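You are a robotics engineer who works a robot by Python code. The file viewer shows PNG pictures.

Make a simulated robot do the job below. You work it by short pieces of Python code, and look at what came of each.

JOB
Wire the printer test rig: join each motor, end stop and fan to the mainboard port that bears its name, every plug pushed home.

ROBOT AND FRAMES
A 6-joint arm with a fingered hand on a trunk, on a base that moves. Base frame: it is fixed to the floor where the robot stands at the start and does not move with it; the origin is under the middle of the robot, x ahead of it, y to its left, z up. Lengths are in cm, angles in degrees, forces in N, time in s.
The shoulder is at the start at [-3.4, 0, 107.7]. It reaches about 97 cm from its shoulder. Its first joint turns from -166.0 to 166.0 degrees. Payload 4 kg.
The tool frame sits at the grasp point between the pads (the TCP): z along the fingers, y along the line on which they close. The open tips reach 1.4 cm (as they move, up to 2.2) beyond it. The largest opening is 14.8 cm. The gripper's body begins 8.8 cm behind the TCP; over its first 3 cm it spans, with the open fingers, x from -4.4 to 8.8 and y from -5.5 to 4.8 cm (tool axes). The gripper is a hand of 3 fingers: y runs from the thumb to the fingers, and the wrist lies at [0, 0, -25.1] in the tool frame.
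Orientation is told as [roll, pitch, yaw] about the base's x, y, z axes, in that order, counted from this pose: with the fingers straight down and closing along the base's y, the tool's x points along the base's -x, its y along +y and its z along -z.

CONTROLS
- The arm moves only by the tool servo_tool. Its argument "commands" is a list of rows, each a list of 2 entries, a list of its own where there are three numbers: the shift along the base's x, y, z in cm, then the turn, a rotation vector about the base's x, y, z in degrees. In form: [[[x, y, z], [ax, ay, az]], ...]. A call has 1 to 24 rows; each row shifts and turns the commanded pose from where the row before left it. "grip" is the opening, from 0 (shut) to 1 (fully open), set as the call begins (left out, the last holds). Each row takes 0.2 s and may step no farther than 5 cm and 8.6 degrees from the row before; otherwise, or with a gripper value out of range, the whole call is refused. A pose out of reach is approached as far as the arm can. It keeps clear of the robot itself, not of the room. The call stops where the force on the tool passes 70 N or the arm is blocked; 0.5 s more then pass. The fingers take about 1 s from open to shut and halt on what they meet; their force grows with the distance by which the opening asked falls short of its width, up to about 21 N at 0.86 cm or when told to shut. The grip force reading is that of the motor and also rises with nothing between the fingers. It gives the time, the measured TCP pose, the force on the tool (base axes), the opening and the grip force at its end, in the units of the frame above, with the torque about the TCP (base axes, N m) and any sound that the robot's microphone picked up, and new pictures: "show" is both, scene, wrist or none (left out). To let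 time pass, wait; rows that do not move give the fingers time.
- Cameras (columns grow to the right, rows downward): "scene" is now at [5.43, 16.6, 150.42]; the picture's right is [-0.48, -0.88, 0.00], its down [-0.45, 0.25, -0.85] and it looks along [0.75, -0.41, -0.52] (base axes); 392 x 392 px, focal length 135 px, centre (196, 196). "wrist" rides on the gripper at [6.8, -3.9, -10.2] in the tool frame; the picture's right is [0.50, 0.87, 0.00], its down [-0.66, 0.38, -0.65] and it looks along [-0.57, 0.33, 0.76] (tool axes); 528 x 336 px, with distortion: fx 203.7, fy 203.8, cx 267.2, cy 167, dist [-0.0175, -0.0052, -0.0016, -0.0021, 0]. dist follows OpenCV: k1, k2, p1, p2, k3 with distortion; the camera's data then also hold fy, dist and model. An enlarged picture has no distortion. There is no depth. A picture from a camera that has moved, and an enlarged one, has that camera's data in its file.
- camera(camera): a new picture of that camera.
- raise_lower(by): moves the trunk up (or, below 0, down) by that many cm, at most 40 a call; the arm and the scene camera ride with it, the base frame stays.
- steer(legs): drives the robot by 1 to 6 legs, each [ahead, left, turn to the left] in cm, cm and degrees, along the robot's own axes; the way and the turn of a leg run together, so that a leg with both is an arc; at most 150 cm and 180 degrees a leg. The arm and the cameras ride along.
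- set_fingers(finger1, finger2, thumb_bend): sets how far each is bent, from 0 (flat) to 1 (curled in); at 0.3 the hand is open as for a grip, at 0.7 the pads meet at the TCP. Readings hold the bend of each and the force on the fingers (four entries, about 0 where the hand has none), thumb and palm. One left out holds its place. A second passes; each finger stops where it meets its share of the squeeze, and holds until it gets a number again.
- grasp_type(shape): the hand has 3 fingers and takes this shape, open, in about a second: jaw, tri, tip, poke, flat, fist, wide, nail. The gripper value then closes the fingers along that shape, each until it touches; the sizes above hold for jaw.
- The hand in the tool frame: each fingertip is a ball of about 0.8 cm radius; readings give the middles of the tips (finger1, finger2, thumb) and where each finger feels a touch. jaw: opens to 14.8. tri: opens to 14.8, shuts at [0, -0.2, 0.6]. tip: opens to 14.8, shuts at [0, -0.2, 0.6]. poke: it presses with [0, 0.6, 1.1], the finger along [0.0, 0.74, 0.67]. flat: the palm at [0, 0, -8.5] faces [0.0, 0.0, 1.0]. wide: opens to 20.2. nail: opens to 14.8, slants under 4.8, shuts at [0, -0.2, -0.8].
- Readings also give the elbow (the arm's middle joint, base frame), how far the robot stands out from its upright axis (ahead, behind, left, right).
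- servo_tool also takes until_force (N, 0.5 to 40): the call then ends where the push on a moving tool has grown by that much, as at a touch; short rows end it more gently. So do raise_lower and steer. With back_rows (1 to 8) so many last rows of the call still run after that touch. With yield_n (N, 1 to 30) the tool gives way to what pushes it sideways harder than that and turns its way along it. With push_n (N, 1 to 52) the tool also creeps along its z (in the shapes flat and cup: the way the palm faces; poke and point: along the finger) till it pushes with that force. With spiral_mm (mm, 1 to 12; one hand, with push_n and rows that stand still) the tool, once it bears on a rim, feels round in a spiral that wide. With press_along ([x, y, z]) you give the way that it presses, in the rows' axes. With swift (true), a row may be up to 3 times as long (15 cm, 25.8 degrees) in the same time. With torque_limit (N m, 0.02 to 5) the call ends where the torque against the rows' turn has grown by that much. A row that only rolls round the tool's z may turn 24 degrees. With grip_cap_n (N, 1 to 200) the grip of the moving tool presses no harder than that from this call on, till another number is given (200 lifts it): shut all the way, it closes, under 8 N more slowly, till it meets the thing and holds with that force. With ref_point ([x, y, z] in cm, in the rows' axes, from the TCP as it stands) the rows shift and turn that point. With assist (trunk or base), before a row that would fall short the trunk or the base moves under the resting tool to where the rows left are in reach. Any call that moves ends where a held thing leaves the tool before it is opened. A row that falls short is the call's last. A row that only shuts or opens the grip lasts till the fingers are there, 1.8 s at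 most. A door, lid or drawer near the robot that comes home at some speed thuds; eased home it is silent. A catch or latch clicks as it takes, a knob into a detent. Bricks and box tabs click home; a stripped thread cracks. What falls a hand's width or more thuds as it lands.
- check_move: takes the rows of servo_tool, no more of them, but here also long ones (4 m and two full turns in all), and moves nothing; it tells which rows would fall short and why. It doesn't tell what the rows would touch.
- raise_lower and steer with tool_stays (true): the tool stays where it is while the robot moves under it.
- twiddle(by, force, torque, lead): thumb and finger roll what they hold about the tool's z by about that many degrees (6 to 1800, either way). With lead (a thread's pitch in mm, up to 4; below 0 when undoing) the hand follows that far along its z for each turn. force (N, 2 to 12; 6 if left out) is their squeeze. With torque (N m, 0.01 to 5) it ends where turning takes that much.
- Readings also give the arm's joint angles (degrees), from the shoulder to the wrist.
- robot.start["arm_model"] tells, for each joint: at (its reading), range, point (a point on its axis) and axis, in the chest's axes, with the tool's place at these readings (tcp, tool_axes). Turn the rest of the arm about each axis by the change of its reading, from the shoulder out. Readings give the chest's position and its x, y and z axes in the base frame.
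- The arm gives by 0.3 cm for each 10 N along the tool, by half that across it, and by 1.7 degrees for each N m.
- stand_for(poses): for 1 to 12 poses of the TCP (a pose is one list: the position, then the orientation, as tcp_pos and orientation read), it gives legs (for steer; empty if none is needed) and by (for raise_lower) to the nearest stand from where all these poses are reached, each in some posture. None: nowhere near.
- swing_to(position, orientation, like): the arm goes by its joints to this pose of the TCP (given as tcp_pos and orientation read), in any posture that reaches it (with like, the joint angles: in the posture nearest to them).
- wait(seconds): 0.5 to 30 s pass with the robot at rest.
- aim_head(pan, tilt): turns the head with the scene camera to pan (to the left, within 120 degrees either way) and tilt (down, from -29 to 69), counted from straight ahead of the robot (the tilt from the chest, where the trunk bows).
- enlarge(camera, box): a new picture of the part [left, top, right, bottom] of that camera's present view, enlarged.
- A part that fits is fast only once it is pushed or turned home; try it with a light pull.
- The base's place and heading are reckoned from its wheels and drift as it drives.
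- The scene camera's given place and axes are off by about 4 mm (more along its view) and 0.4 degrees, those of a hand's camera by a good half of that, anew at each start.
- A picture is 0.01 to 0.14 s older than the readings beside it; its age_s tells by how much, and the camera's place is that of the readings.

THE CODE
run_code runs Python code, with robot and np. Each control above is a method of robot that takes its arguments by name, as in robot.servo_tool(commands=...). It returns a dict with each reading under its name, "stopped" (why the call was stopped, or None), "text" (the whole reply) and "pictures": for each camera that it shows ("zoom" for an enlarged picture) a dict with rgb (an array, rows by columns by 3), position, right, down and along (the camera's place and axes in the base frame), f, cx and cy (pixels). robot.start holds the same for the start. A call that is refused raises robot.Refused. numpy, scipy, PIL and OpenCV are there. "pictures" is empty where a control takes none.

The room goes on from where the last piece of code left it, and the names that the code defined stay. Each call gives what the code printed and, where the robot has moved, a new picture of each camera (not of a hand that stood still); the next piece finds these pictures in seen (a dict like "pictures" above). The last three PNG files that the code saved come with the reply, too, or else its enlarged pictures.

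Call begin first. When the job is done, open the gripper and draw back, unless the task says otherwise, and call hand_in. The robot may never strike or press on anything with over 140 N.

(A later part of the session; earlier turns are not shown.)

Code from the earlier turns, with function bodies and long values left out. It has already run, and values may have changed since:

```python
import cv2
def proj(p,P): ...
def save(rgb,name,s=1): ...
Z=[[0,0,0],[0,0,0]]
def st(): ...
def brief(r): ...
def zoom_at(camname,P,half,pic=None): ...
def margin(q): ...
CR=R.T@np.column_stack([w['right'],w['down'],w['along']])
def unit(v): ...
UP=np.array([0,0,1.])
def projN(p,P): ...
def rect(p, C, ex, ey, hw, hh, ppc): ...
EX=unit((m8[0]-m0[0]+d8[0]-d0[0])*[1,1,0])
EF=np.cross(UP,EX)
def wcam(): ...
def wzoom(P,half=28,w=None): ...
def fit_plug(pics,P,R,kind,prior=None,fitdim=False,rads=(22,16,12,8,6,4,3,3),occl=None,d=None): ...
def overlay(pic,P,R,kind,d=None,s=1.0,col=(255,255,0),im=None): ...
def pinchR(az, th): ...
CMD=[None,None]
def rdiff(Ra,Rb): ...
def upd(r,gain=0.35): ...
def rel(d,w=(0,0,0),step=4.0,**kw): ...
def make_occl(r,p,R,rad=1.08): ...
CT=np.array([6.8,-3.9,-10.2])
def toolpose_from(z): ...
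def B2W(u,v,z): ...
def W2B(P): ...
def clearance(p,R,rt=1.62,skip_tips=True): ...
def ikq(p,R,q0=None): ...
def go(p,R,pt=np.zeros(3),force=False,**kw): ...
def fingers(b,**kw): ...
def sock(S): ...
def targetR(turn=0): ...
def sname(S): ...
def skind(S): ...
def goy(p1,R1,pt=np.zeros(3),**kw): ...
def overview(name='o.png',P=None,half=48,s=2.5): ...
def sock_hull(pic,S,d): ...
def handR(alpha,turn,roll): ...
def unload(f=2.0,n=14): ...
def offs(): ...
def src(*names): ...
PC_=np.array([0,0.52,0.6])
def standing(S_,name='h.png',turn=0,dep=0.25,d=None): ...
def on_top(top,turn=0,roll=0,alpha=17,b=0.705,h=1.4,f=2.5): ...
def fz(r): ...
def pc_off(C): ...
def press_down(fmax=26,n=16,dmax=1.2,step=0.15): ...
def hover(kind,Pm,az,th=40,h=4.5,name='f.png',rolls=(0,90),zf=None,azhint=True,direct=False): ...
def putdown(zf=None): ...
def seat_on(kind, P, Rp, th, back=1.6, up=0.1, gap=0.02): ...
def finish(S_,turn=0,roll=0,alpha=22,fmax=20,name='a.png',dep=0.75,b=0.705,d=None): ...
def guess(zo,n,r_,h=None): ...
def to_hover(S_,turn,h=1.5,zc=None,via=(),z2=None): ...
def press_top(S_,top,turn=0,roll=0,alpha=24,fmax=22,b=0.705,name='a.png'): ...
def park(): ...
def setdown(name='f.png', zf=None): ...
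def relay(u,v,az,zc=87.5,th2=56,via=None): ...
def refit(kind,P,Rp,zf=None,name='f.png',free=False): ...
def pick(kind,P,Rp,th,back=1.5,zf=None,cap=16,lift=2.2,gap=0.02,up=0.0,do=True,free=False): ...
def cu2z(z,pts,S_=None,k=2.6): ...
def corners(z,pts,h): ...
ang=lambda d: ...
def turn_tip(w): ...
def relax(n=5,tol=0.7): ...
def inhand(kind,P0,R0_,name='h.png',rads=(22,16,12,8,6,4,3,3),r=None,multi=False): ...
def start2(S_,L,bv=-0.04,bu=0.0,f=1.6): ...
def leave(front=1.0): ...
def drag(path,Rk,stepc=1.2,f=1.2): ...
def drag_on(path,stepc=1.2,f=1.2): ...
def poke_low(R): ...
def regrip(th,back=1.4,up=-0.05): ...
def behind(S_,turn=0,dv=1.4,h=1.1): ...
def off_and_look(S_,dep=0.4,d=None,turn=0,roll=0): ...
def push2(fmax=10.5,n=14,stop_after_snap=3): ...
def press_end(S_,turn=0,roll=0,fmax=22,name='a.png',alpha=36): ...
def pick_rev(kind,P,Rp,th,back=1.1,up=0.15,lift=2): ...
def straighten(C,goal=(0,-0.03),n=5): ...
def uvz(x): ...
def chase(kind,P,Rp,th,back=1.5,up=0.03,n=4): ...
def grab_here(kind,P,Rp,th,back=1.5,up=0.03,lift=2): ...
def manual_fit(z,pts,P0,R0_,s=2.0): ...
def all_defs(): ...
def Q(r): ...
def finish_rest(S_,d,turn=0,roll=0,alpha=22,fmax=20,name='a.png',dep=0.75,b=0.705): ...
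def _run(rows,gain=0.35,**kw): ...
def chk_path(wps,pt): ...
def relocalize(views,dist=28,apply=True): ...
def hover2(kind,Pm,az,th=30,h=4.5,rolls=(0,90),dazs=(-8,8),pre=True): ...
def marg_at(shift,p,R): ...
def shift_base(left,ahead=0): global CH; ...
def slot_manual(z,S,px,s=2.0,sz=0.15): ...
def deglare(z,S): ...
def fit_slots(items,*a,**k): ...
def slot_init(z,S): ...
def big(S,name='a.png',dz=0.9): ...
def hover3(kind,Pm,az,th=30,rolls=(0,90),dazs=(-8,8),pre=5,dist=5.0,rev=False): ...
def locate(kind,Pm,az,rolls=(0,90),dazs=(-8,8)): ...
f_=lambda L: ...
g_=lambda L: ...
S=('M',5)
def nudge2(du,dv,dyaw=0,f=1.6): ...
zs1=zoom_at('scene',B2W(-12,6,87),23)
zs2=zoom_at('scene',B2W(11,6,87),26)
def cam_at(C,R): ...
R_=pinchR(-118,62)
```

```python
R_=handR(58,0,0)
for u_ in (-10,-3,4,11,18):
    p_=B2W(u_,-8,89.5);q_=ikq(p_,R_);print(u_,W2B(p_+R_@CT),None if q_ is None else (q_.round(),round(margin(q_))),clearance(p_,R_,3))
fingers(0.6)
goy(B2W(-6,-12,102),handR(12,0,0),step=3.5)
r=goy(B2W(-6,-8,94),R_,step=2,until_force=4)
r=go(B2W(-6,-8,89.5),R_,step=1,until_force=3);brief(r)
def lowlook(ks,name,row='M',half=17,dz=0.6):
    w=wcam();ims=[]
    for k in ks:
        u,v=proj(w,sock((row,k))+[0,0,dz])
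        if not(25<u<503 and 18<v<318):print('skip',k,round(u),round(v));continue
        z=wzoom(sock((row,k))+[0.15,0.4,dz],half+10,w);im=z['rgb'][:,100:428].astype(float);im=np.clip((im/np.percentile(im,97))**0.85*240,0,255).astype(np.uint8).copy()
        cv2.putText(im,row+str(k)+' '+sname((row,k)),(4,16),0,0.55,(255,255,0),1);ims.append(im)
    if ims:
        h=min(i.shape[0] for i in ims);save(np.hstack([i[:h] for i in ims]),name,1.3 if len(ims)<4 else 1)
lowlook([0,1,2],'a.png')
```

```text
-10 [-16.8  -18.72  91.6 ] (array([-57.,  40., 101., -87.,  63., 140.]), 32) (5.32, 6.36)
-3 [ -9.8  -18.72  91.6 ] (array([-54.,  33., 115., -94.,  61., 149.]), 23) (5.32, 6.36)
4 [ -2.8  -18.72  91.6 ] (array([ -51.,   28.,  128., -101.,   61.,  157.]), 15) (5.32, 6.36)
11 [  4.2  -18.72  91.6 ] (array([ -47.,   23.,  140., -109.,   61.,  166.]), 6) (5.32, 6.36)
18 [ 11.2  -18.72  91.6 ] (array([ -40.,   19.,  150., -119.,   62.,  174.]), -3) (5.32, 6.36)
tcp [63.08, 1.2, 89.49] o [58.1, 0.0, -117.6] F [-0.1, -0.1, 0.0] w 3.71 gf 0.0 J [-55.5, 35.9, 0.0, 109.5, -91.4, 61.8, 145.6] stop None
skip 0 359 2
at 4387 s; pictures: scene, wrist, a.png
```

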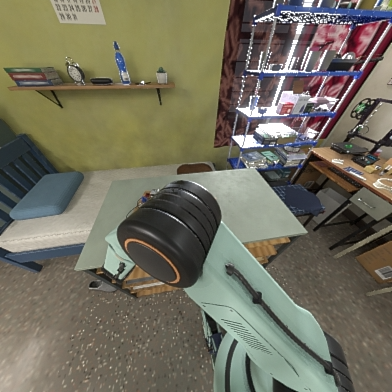

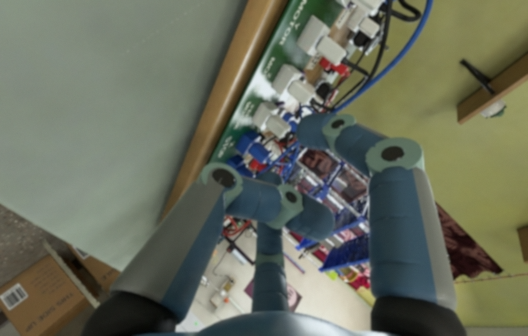

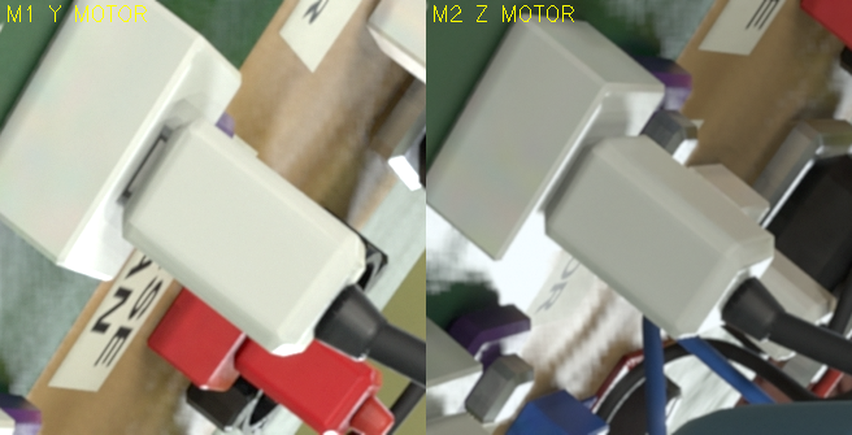

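```python
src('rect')
GAL={}
def lowshot(S_,d=np.array([0.15,0.4,0]),half=27):
    w=wcam();C=sock(S_)+d+[0,0,0.6];u,v=proj(w,C)
    if not(28<u<500 and 18<v<318):print('skip',S_,round(u),round(v));return
    z=wzoom(C,half,w);ry=unit((C-z['position'])*[1,1,0]);ex=np.cross(ry,UP)
    im=rect(z,C-0.8*EF,ex,-UP,1.7,1.7,90).astype(float);im=np.clip((im/np.percentile(im[120:],97))**0.85*235,0,255).astype(np.uint8).copy()
    el=np.degrees(np.arcsin(-unit(C-z['position'])[2]))
    cv2.putText(im,'%s%d %s %d deg'%(S_[0],S_[1],sname(S_),el),(4,16),0,0.5,(255,255,0),1);GAL[S_]=im
def gallery(keys,name,n=3):
    ims=[GAL[k] for k in keys if k in GAL];h,w=ims[0].shape[:2]
    while len(ims)%n:ims.append(np.zeros_like(ims[0]))
    save(np.vstack([np.hstack([i[:h,:w] for i in ims[j:j+n]]) for j in range(0,len(ims),n)]),name,1.15)
for k in (1,2):lowshot(('M',k))
r=go(B2W(-13,-8,89.5),R_,step=1.5,until_force=3);lowshot(('M',0))
r=go(B2W(1,-8,89.5),R_,step=1.5,until_force=3);lowshot(('M',3));lowshot(('M',4))
r=go(B2W(8.5,-8,89.5),R_,step=1.5,until_force=3);lowshot(('M',5));lowshot(('M',6));brief(r)
gallery([('M',k) for k in range(9)],'a.png')
```

```text
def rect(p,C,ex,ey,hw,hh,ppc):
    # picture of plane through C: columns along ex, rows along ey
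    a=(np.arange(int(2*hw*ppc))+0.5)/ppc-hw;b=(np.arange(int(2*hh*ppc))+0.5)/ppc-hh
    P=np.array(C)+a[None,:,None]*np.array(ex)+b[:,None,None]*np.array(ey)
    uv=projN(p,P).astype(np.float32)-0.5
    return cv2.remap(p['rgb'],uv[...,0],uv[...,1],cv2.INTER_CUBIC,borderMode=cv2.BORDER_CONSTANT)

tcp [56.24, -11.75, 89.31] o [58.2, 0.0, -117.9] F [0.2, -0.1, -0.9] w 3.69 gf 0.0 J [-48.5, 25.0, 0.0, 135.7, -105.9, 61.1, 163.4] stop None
at 4400 s; pictures: scene, wrist, a.png
```

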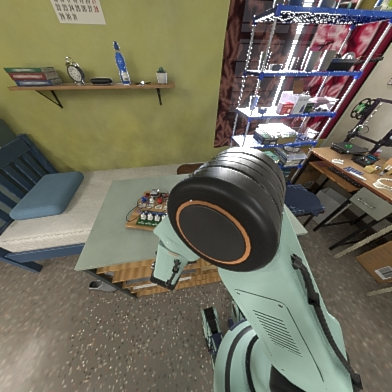

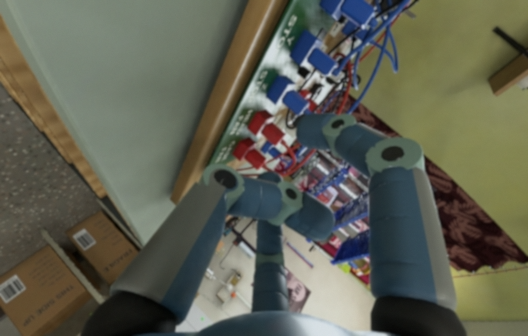

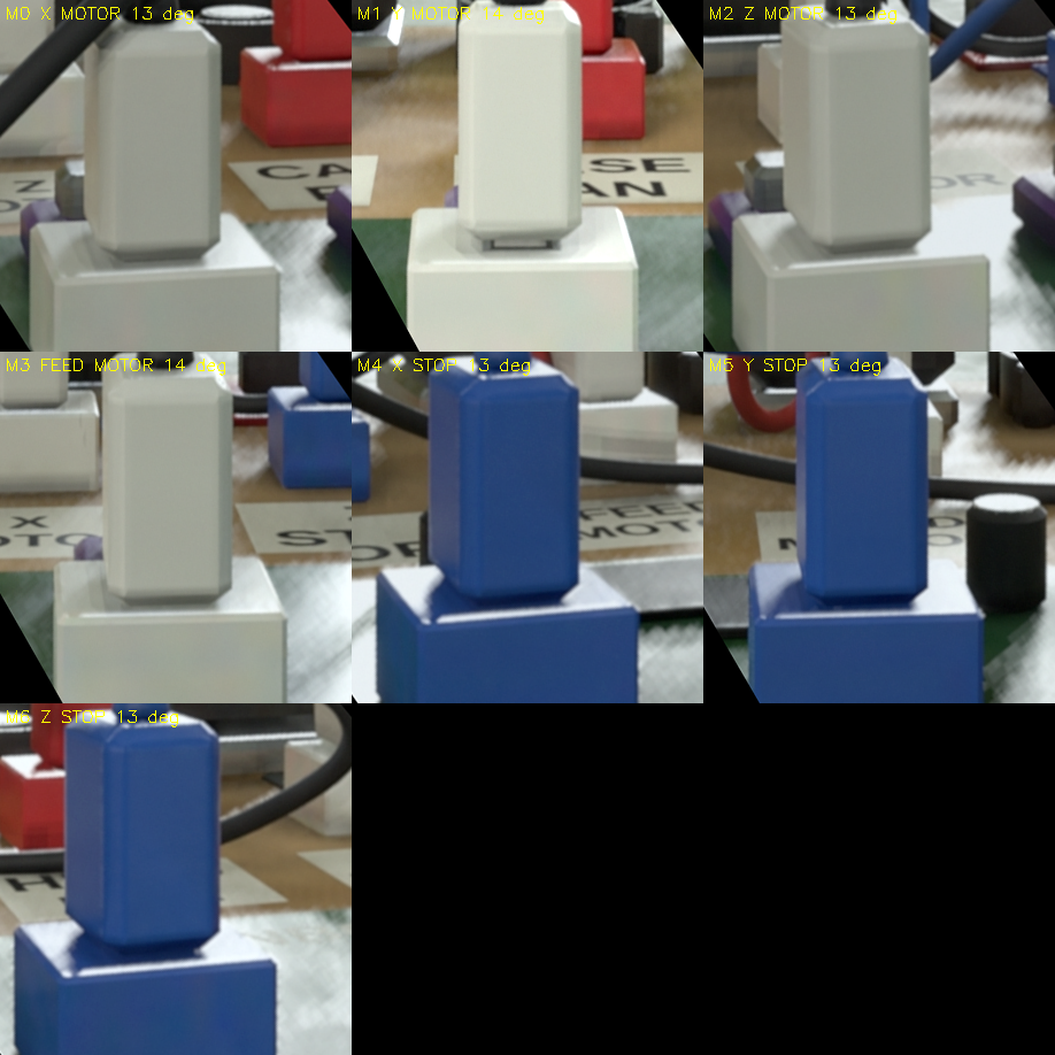

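```python
r=shift_base(-14)
for u_,ks in ((12.5,[6]),(17,[7]),(20.5,[8])):
    p_=B2W(u_,-7.5,89.5);q_=ikq(p_,R_);print(q_.round(),margin(q_))
    r=go(p_,R_,step=1.5,until_force=3)
    for k in ks:lowshot(('M',k))
gallery([('M',k) for k in (5,6,7,8)],'a.png',n=4)
```

```text
[11.96, -37.66, -9.4] None [56.34, -11.31, 89.48] [-60.3, 34.8, 0.0, 113.8, -88.8, 64.6, 149.4] [0.0, 0.0]
[-58.  31. 122. -93.  63. 154.] 17.766904565066966
[-57.  28. 131. -97.  63. 160.] 12.26231885268578
[ -55.   25.  137. -100.   63.  164.] 7.996214044241128
at 4409 s; pictures: scene, wrist, a.png
```

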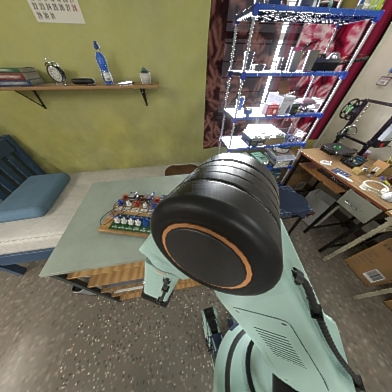

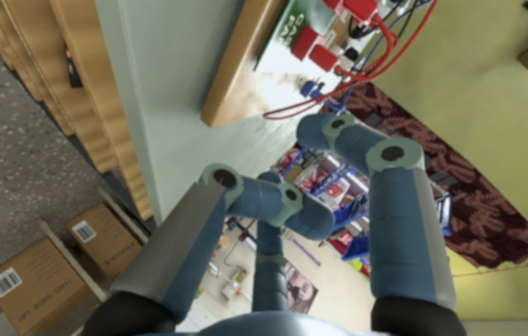

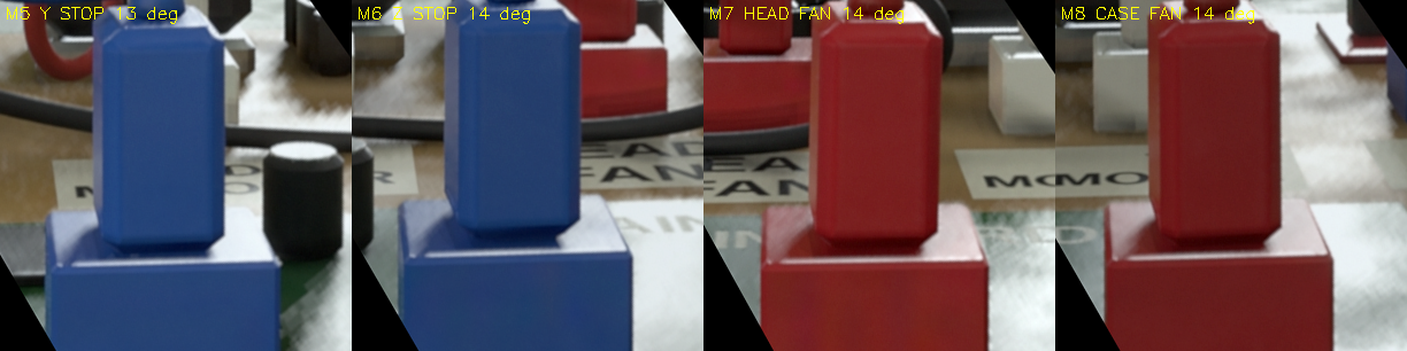

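```python
def lowshotD(k,d=np.array([0.15,0.4,0])):
    S_=('D',k);w=wcam();C=sock(S_)+d+[0,0,0.6];u,v=proj(w,C)
    if not(28<u<500 and 18<v<318):print('skip',S_,round(u),round(v));return
    lowshot(S_,d,half=27)
for u_,ks in ((23,[8]),(19,[7]),(14,[6]),(9,[5])):
    p_=B2W(u_,-7.5,92.5);q_=ikq(p_,R_);print(u_,q_.round(),round(margin(q_)))
    r=go(p_,R_,step=1.5,until_force=3,force=True)
    for k in ks:lowshotD(k)
r=shift_base(14)
for u_,ks in ((4,[4]),(-1,[3]),(-6,[2]),(-11,[1]),(-16,[0])):
    p_=B2W(u_,-7.5,92.5)
    r=go(p_,R_,step=1.5,until_force=3)
    for k in ks:lowshotD(k)
gallery([('D',k) for k in range(9)],'a.png')
```

```text
23 [-54.  18. 141. -99.  63. 161.] 6
19 [-56.  21. 134. -96.  63. 157.] 13
14 [-58.  25. 125. -91.  63. 151.] 21
9 [-60.  30. 116. -88.  64. 146.] 26
[14.69, -23.57, -9.0] None [56.36, -12.49, 92.39] [-47.5, 19.0, 0.0, 137.2, -104.6, 59.3, 158.4] [0.0, 0.0]
at 4434 s; pictures: scene, wrist, a.png
```

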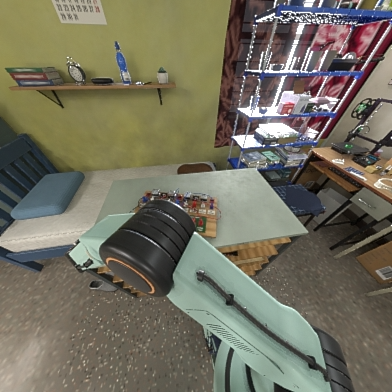

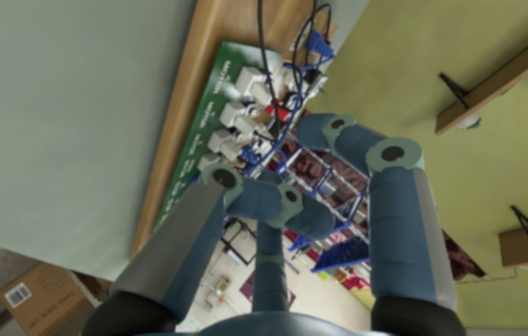

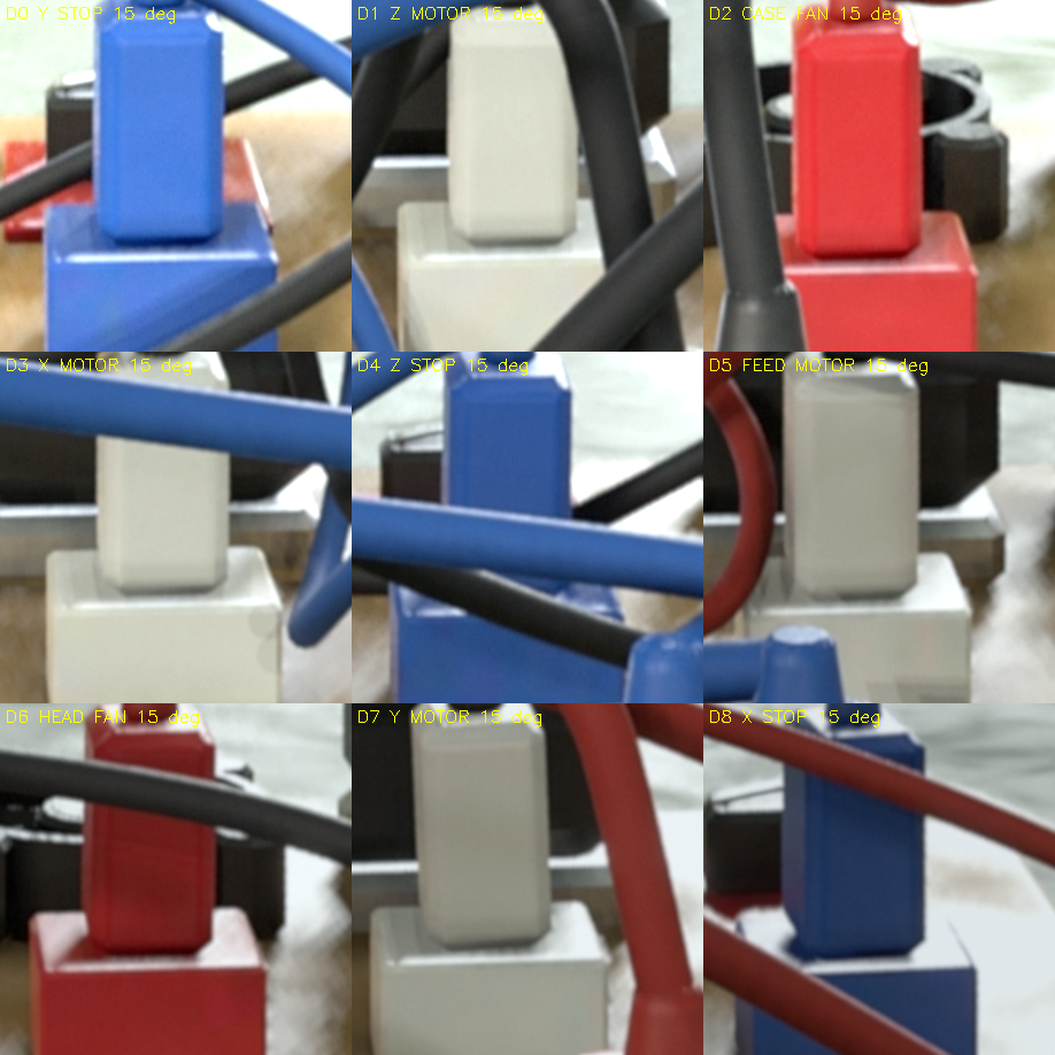

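```python
def where_plug(S_,d0,name='h.png',gap=0.0):
    r=st();w=wcam();oc=make_occl(r,*toolpose_from(w));kind=skind(S_);z=wzoom(sock(S_)+d0+[0,0,1.1],34,w)
    P0=sock(S_)+d0+[0,0,gap-0.1];Rt=targetR(0);sh=sock_hull(z,S_,d0)
    def occ2(pic,X): return oc(pic,X)|((projN(pic,X)@sh[:,:2].T+sh[:,2]).max(1)<4)
    pr=lambda P,Rp: np.r_[(P-P0)[:2]/0.4,(P-P0)[2]/0.03,rdiff(Rp,Rt)/1.5]
    f=fit_plug([z],P0,Rt,kind,prior=pr,rads=(20,14,9,6,4,3),occl=occ2);print('d',f[0]-sock(S_),f[3])
    save(overlay(z,f[0],f[1],kind,s=1.4),name);return (f[0]-sock(S_))*[1,1,0]
S=('M',1);dd=np.array([0.15,0.4,0]);top=sock(S)+dd+[0,0,2.33]
Rt_=handR(32,0,0);fingers(0.62)
r=goy(top-6*EF+[0,0,3]-Rt_@PC_,Rt_,PC_,step=1.5,astep=4,until_force=3)
r=go(top-2.5*EF+[0,0,1.2]-Rt_@PC_,Rt_,PC_,step=0.7,force=True,until_force=3);brief(r)
dd=where_plug(S,dd,gap=0.1)
save(wcam()['rgb'],'a.png',1.5)
```

```text
tcp [69.99, 4.36, 89.82] o [32.3, 0.1, -118.0] F [-0.7, -0.1, 0.2] w 3.62 gf 0.0 J [-46.0, 36.7, 0.0, 85.5, -52.3, 47.6, 98.9] stop None
d [ 0.24  0.51 -0.  ] [(11.0, 11, 69)]
at 4441 s; pictures: scene, wrist, h.png, a.png
```

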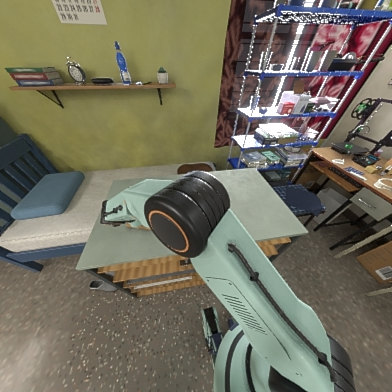

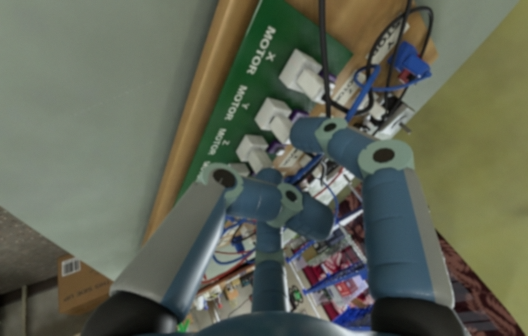

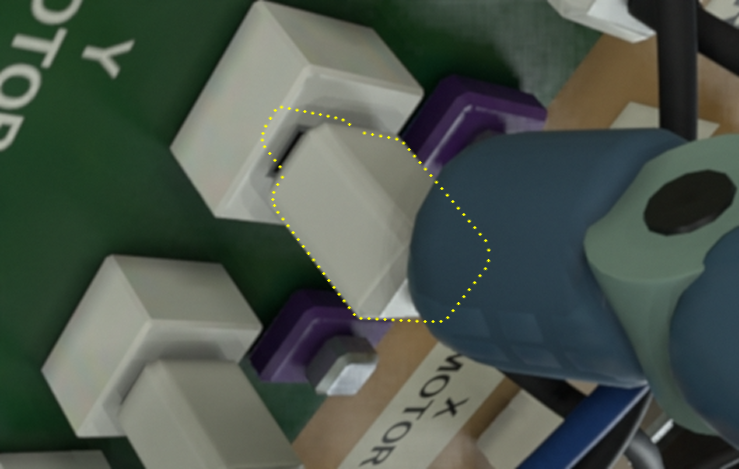

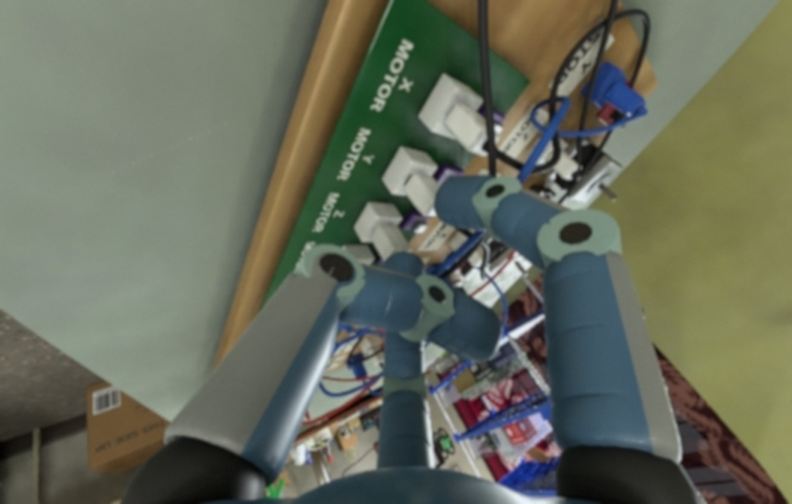

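```python
top=sock(S)+np.array([0.22,0.5,0])+[0,0,2.33]
r=go(top+[0,0,1.2]-Rt_@PC_,Rt_,PC_,step=0.5,force=True,until_force=3);brief(r)
r=on_top(top,0,0,24,h=1.3)
save(wzoom(top-[0,0,0.9],36)['rgb'],'b.png',1.3)
r=press_down(22,dmax=1.1);print(pc_off(top))
save(wzoom(top-[0,0,1.4],30)['rgb'],'c.png',1.3)
unload(3.0);r=fingers(0.62);CMD[0]=None;upd(r)
rel([0,0,0.6],step=0.3)
r=go(top-2.5*EF+[0,0,1.2]-Rt_@PC_,Rt_,PC_,step=0.6,astep=3,force=True,until_force=3)
dd=where_plug(S,np.array([0.22,0.5,0]),gap=0.0)
```

```text
tcp [72.29, 3.25, 89.6] o [32.3, 0.1, -118.0] F [-0.5, -0.3, 0.0] w 3.61 gf 0.1 J [-43.8, 38.3, 0.0, 82.1, -51.0, 47.3, 95.3] stop None
[[0.68, 0.4, 0.64], [-0.78, 0.45, 0.59]] [0.0, 0.0]
touch True PC-top [-0.11  0.04  0.53] [-1.0, -0.8, 2.8] [[0.71, 0.38, 0.57], [-0.73, 0.36, 0.61]] [0.0, 2.3]
[(-0.04, 2.8), (-0.06, 5.7), (0.08, 8.0), (0.1, 10.0), (0.1, 12.2), (-0.06, 16.8), (-0.06, 20.3), (-0.05, 23.5)] Fuv [ 6.5 -6.4] [[0.71, 0.58, 0.78], [-0.75, 0.45, 0.84]] [4.5, 21.4]
[ 0.   -0.32  0.59]
d [ 0.13  0.44 -0.1 ] [(15.0, 15, 70)]
at 4464 s; pictures: scene, wrist, b.png, c.png, h.png
```

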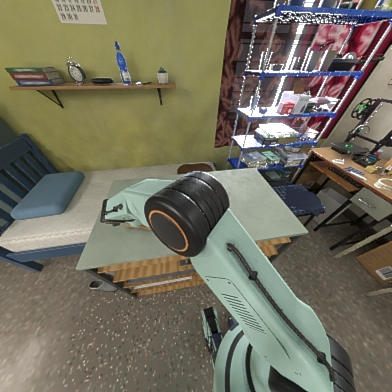

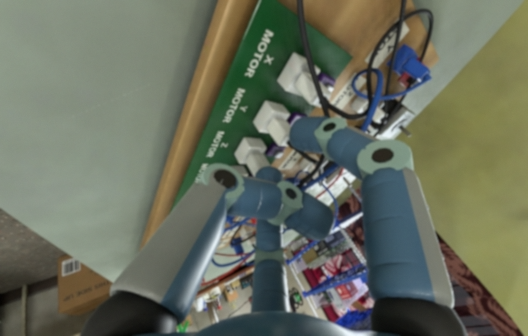

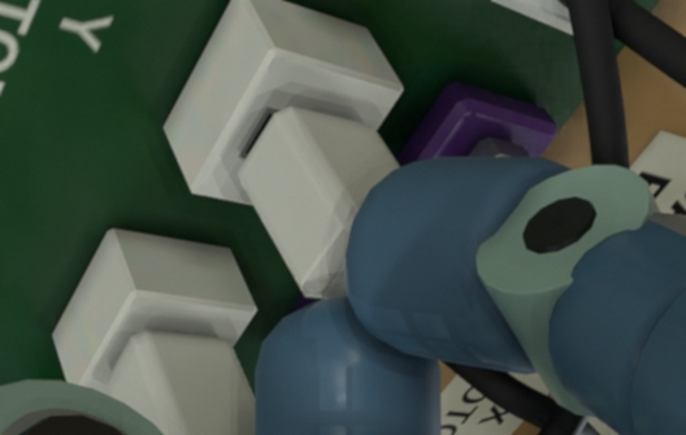

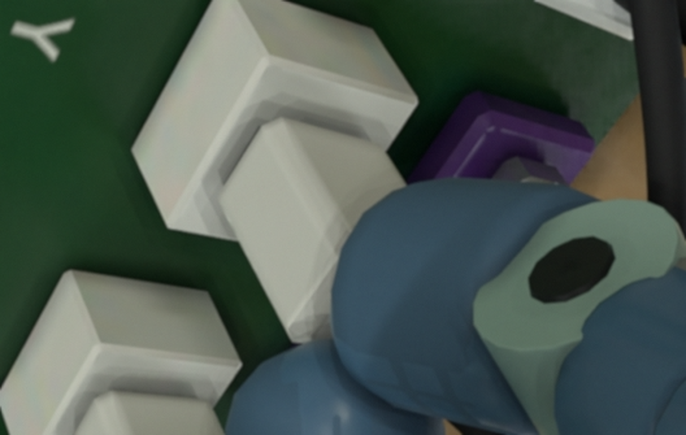

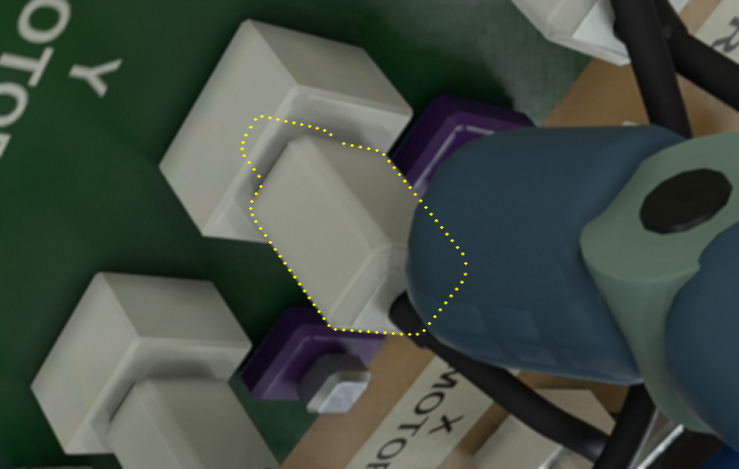

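```python
fingers(0.6)
r=go(top-7*EF+[0,0,3]-Rt_@PC_,Rt_,PC_,step=0.8,force=True,until_force=3)
S=('M',6);dd=np.array([0.18,0.45,0]);top=sock(S)+dd+[0,0,2.26];fingers(0.62)
r=go(top-7*EF+[0,0,3]-Rt_@PC_,Rt_,PC_,step=1.5,force=True,until_force=3)
r=go(top-2.5*EF+[0,0,1.2]-Rt_@PC_,Rt_,PC_,step=0.7,force=True,until_force=3);brief(r)
dd=where_plug(S,dd,gap=0.04)
save(wcam()['rgb'],'a.png',1.5)
```

```text
tcp [60.97, -12.75, 89.62] o [31.8, 0.0, -118.0] F [-0.1, -0.2, 1.2] w 3.64 gf 0.1 J [-33.8, 16.9, 0.0, 121.3, -71.1, 31.5, 113.1] stop None
d [ 0.29  0.18 -0.06] [(16.0, 17, 67)]
at 4480 s; pictures: scene, wrist, h.png, a.png
```

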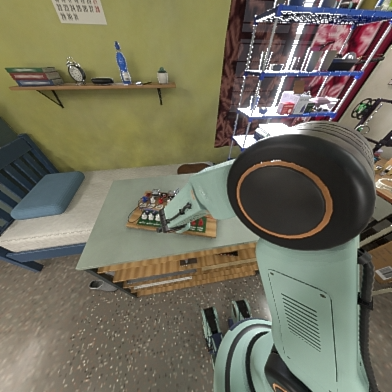

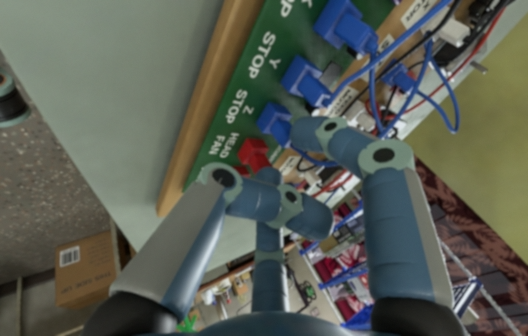

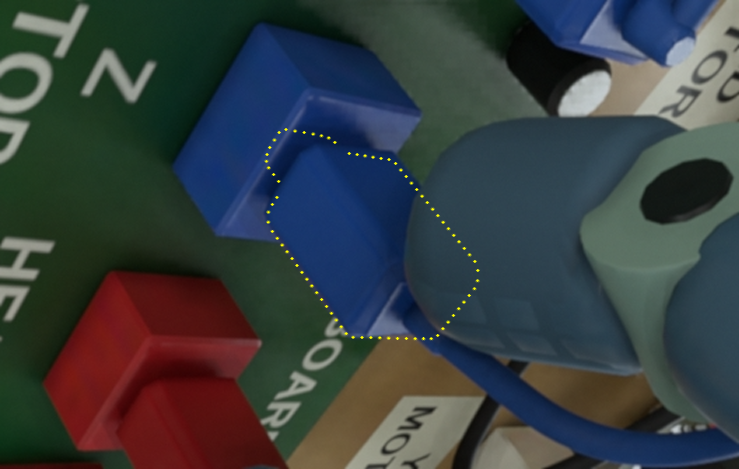

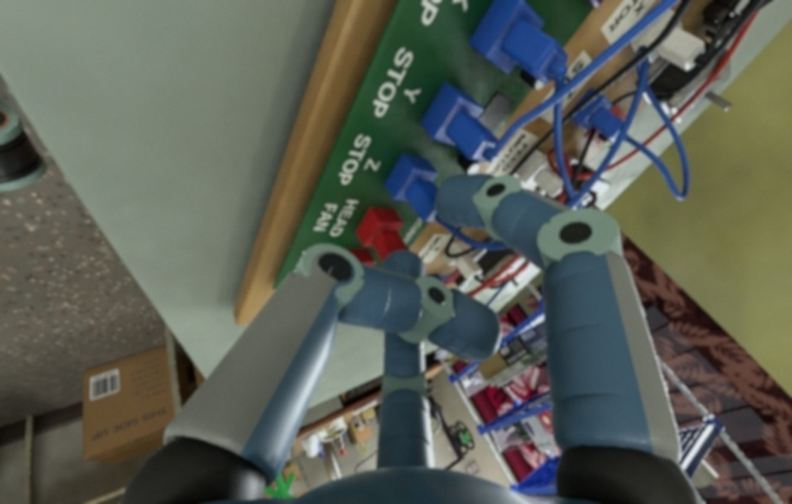

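```python
top=sock(S)+dd+[0,0,2.26]
r=go(top+[0,0,1.2]-Rt_@PC_,Rt_,PC_,step=0.5,force=True,until_force=3);brief(r)
r=on_top(top,0,0,24,h=1.3)
r=press_down(18,dmax=1.1);print(pc_off(top))
save(wzoom(top-[0,0,1.4],30)['rgb'],'c.png',1.3)
unload(3.0);r=fingers(0.62);CMD[0]=None;upd(r)
rel([0,0,0.6],step=0.3)
r=go(top-2.5*EF+[0,0,1.4]-Rt_@PC_,Rt_,PC_,step=0.6,astep=3,force=True,until_force=3)
fingers(0.6)
r=go(top-7.5*EF+[0,0,3]-Rt_@PC_,Rt_,PC_,step=0.8,force=True,until_force=3)
R_=handR(58,0,0);GAL={}
r=goy(B2W(8.5,-8,92.5),R_,step=1.5,astep=4,until_force=3)
r=go(B2W(8.5,-8,89.5),R_,step=1.5,until_force=3);lowshot(('M',5));lowshot(('M',6));lowshot(('M',7))
r=go(B2W(1,-8,89.5),R_,step=1.5,until_force=3);lowshot(('M',3));lowshot(('M',4))
r=go(B2W(-6.5,-8,89.5),R_,step=1.5,until_force=3);lowshot(('M',1));lowshot(('M',2))
r=go(B2W(-11,-8,89.5),R_,step=1.5,until_force=3);lowshot(('M',0))
gallery([('M',k) for k in range(9)],'a.png',n=4)
```

```text
tcp [63.31, -14.14, 89.73] o [31.8, 0.2, -118.0] F [-0.8, 0.4, 0.1] w 3.62 gf 0.1 J [-30.7, 18.2, 0.0, 118.2, -69.2, 30.1, 108.2] stop None
[[0.84, 0.5, 0.62], [-0.86, 0.52, 0.71]] [0.0, 0.1]
touch False PC-top [ 0.04 -0.01  0.53] [1.1, 0.5, 3.8] [[0.74, 0.53, 0.63], [-0.86, 0.52, 0.71]] [0.0, 0.1]
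[(0.11, 4.9), (0.13, 6.9), (0.16, 10.6), (0.29, 14.6), (0.35, 17.6), (0.29, 19.4)] Fuv [-3.5 -1.1] [[0.95, 0.43, 0.73], [-0.73, 0.47, 0.67]] [12.4, 6.7]
[-0.07 -0.14  0.43]
at 4520 s; pictures: scene, wrist, c.png, a.png
```

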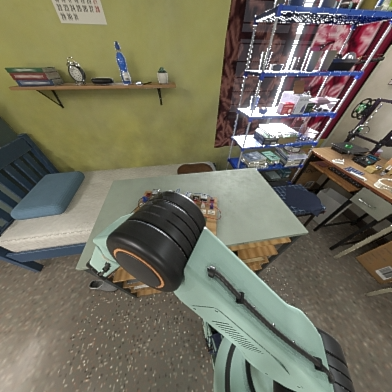

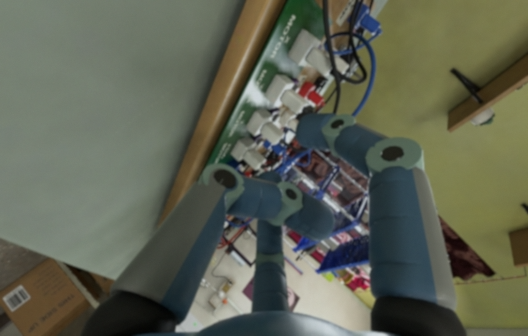

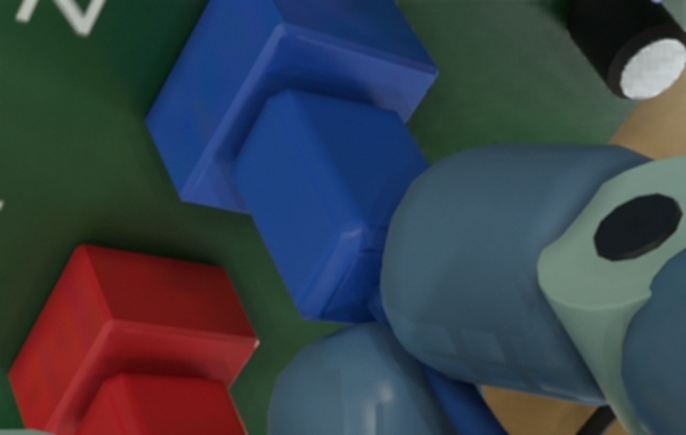

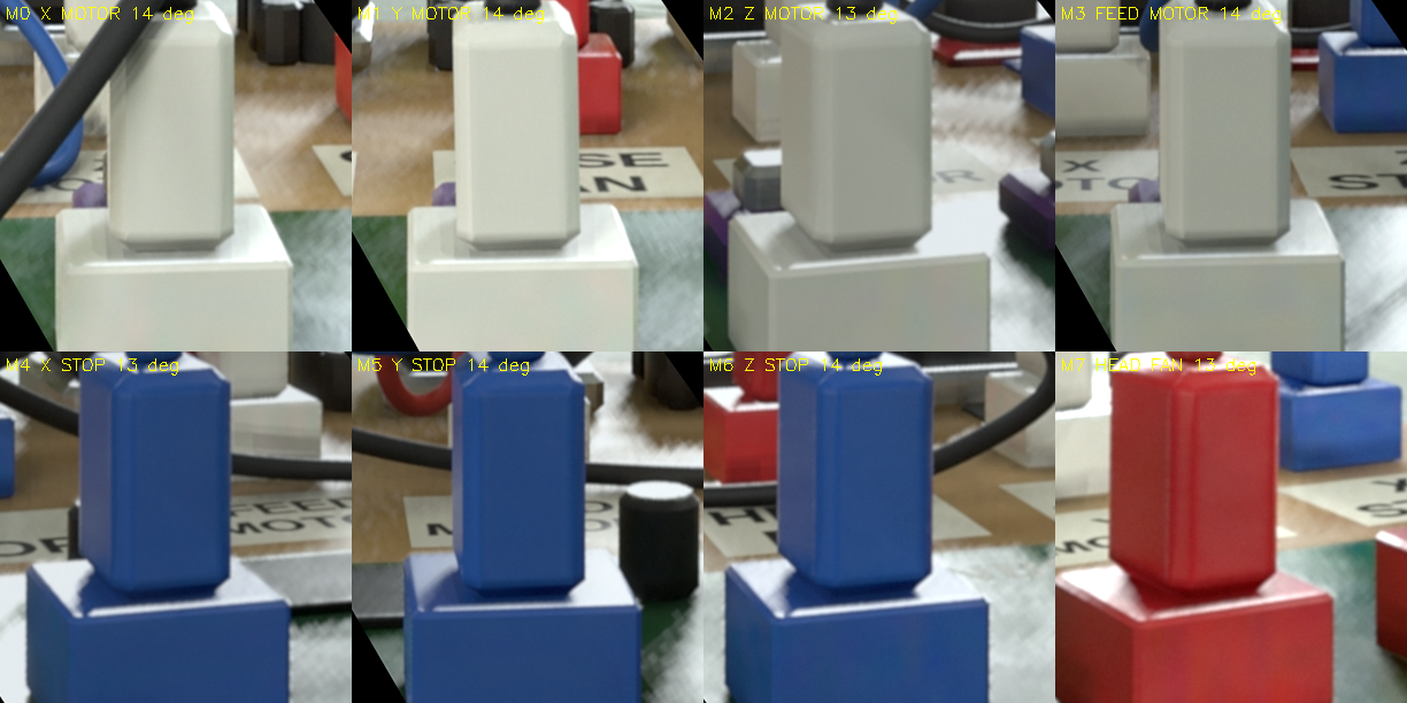

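```python
GAL={}
r=go(B2W(-16,-8,92.5),R_,step=1.5,until_force=3);lowshotD(0)
r=go(B2W(-11,-8,92.5),R_,step=1.5,until_force=3);lowshotD(1)
r=go(B2W(-5,-8,92.5),R_,step=1.5,until_force=3);lowshotD(2)
r=go(B2W(-1,-8,92.5),R_,step=1.5,until_force=3);lowshotD(3)
r=go(B2W(4.0,-8,89.0),R_,step=1.5,until_force=3);lowshotD(4);GAL['a']=GAL[('D',4)]
r=go(B2W(6,-8,97),R_,step=1.5,until_force=3);lowshotD(4);GAL['b']=GAL[('D',4)];lowshotD(5);lowshotD(6);lowshotD(7)
gallery([('D',0),('D',1),('D',2),('D',3),'a','b',('D',5),('D',6)],'a.png',n=4)
```

```text
at 4537 s; pictures: scene, wrist, a.png
```

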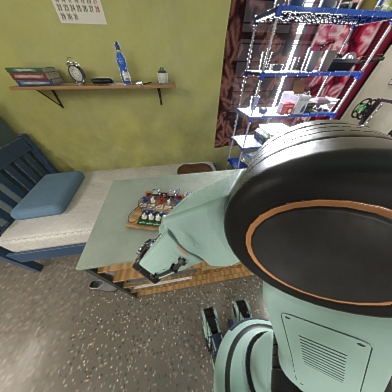

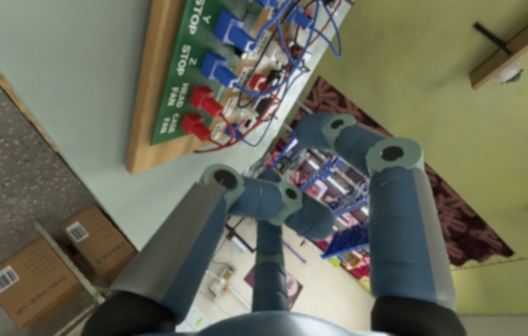

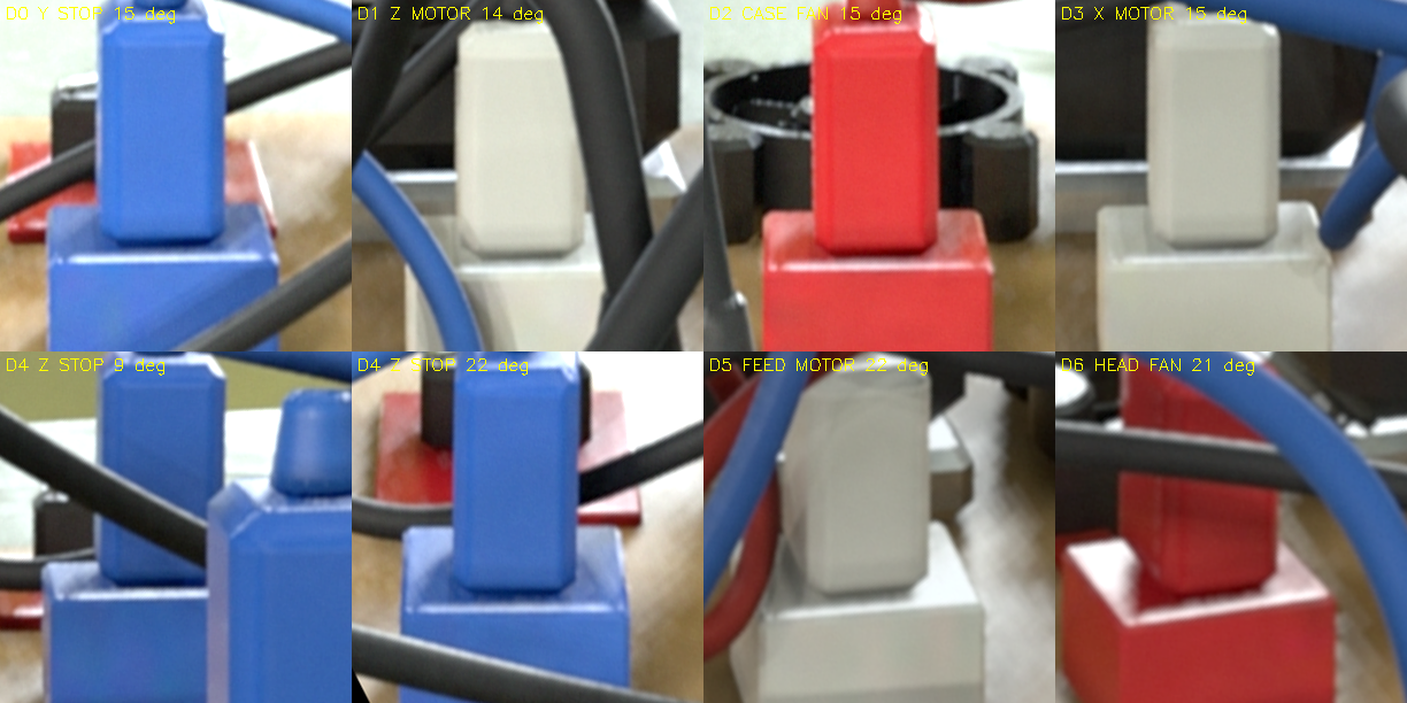

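```python
r=goy(B2W(6,-10,104),handR(25,0,0),step=2,astep=5,until_force=4)
park()
r=robot.grasp_type(shape='jaw');CMD[0]=None;upd(r)
r=robot.servo_tool(commands=[Z,Z,Z],grip=1.0);print(r['tcp_pos'],r['gripper_width'],r['contact_force'])
r=robot.wait(seconds=5);print([l for l in r['text'].split('\n') if 'heard' in l.lower()])
zo=overview('a.png',B2W(0,7,86),50,s=3.0)
save(robot.camera(camera='scene')['pictures']['scene']['rgb'],'b.png',2.2)
```

```text
[49.96, -45.02, 107.81] 14.76 [-0.3, 0.4, 0.0]
[]
at 4550 s; pictures: scene, wrist, a.png, b.png
```

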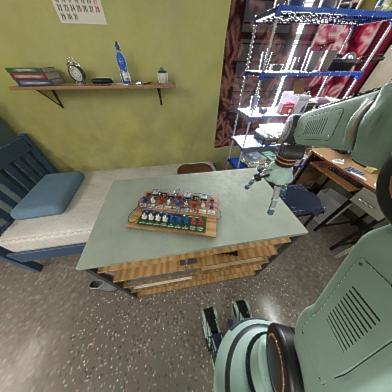

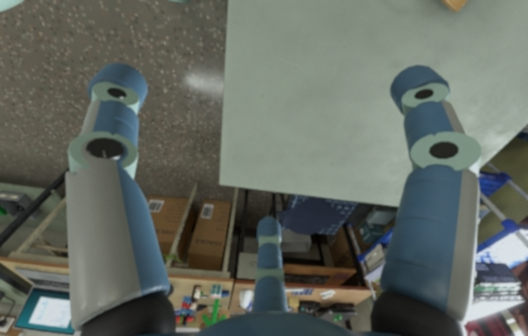

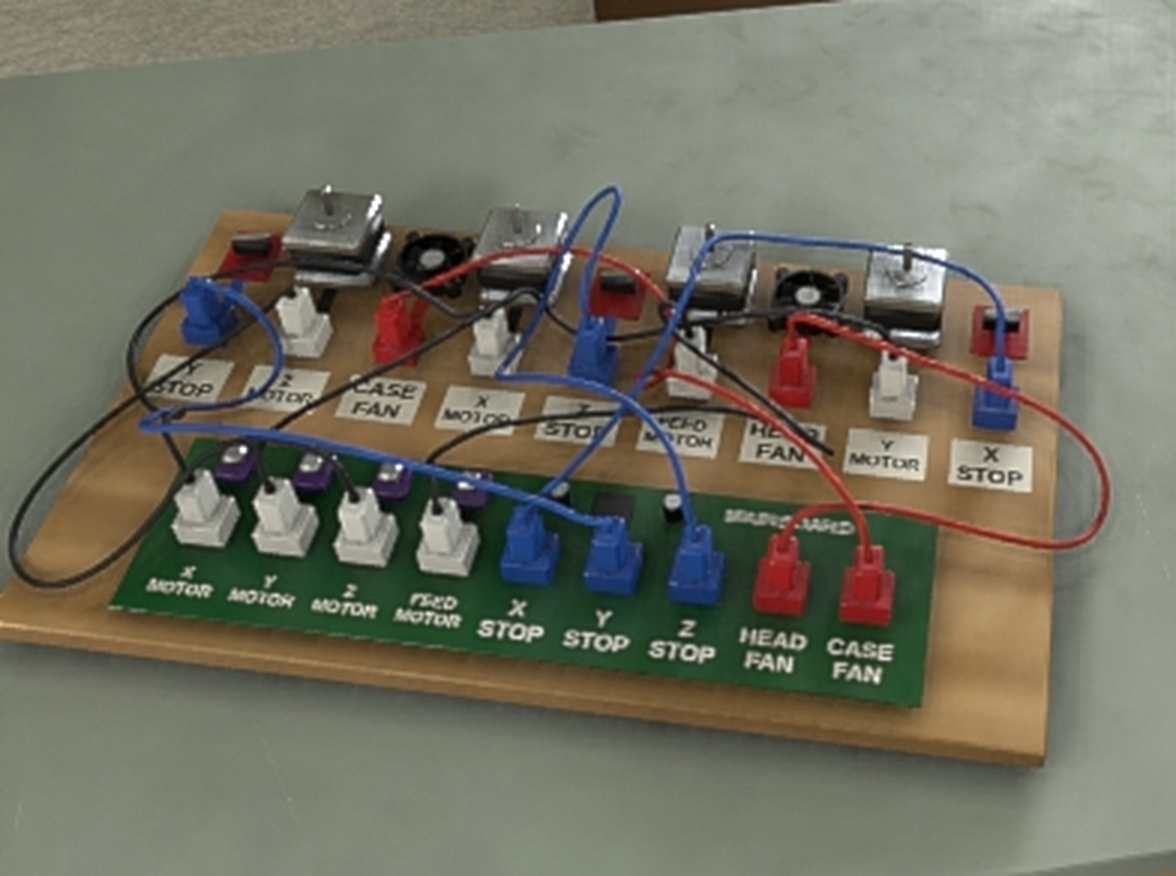

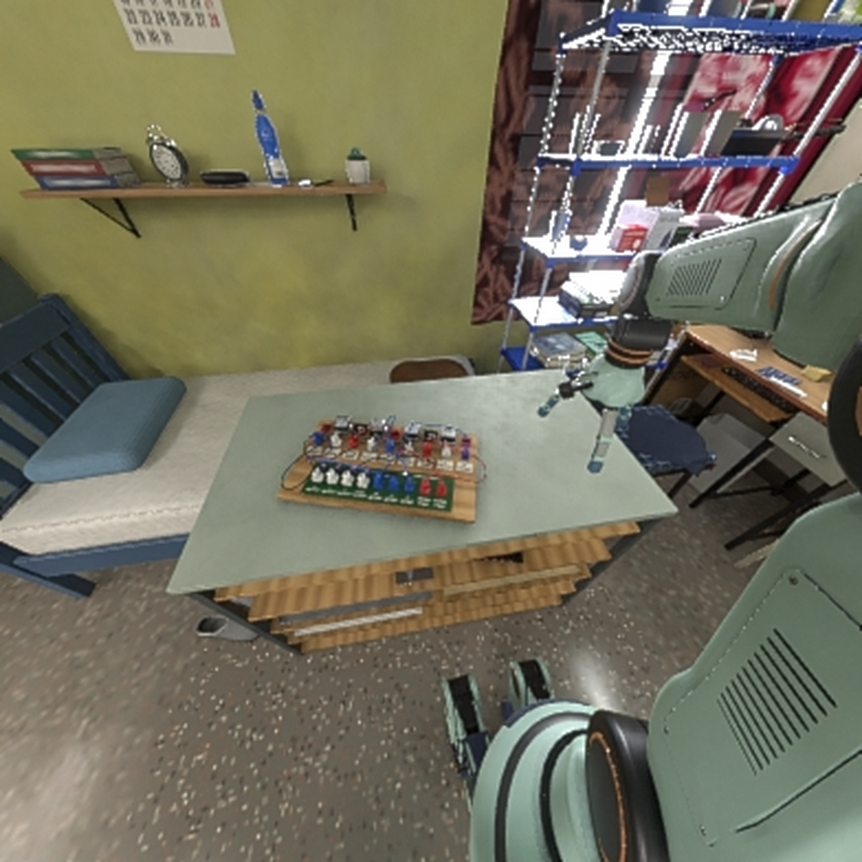

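Request:
hand_in()

```text
Handed in.
```

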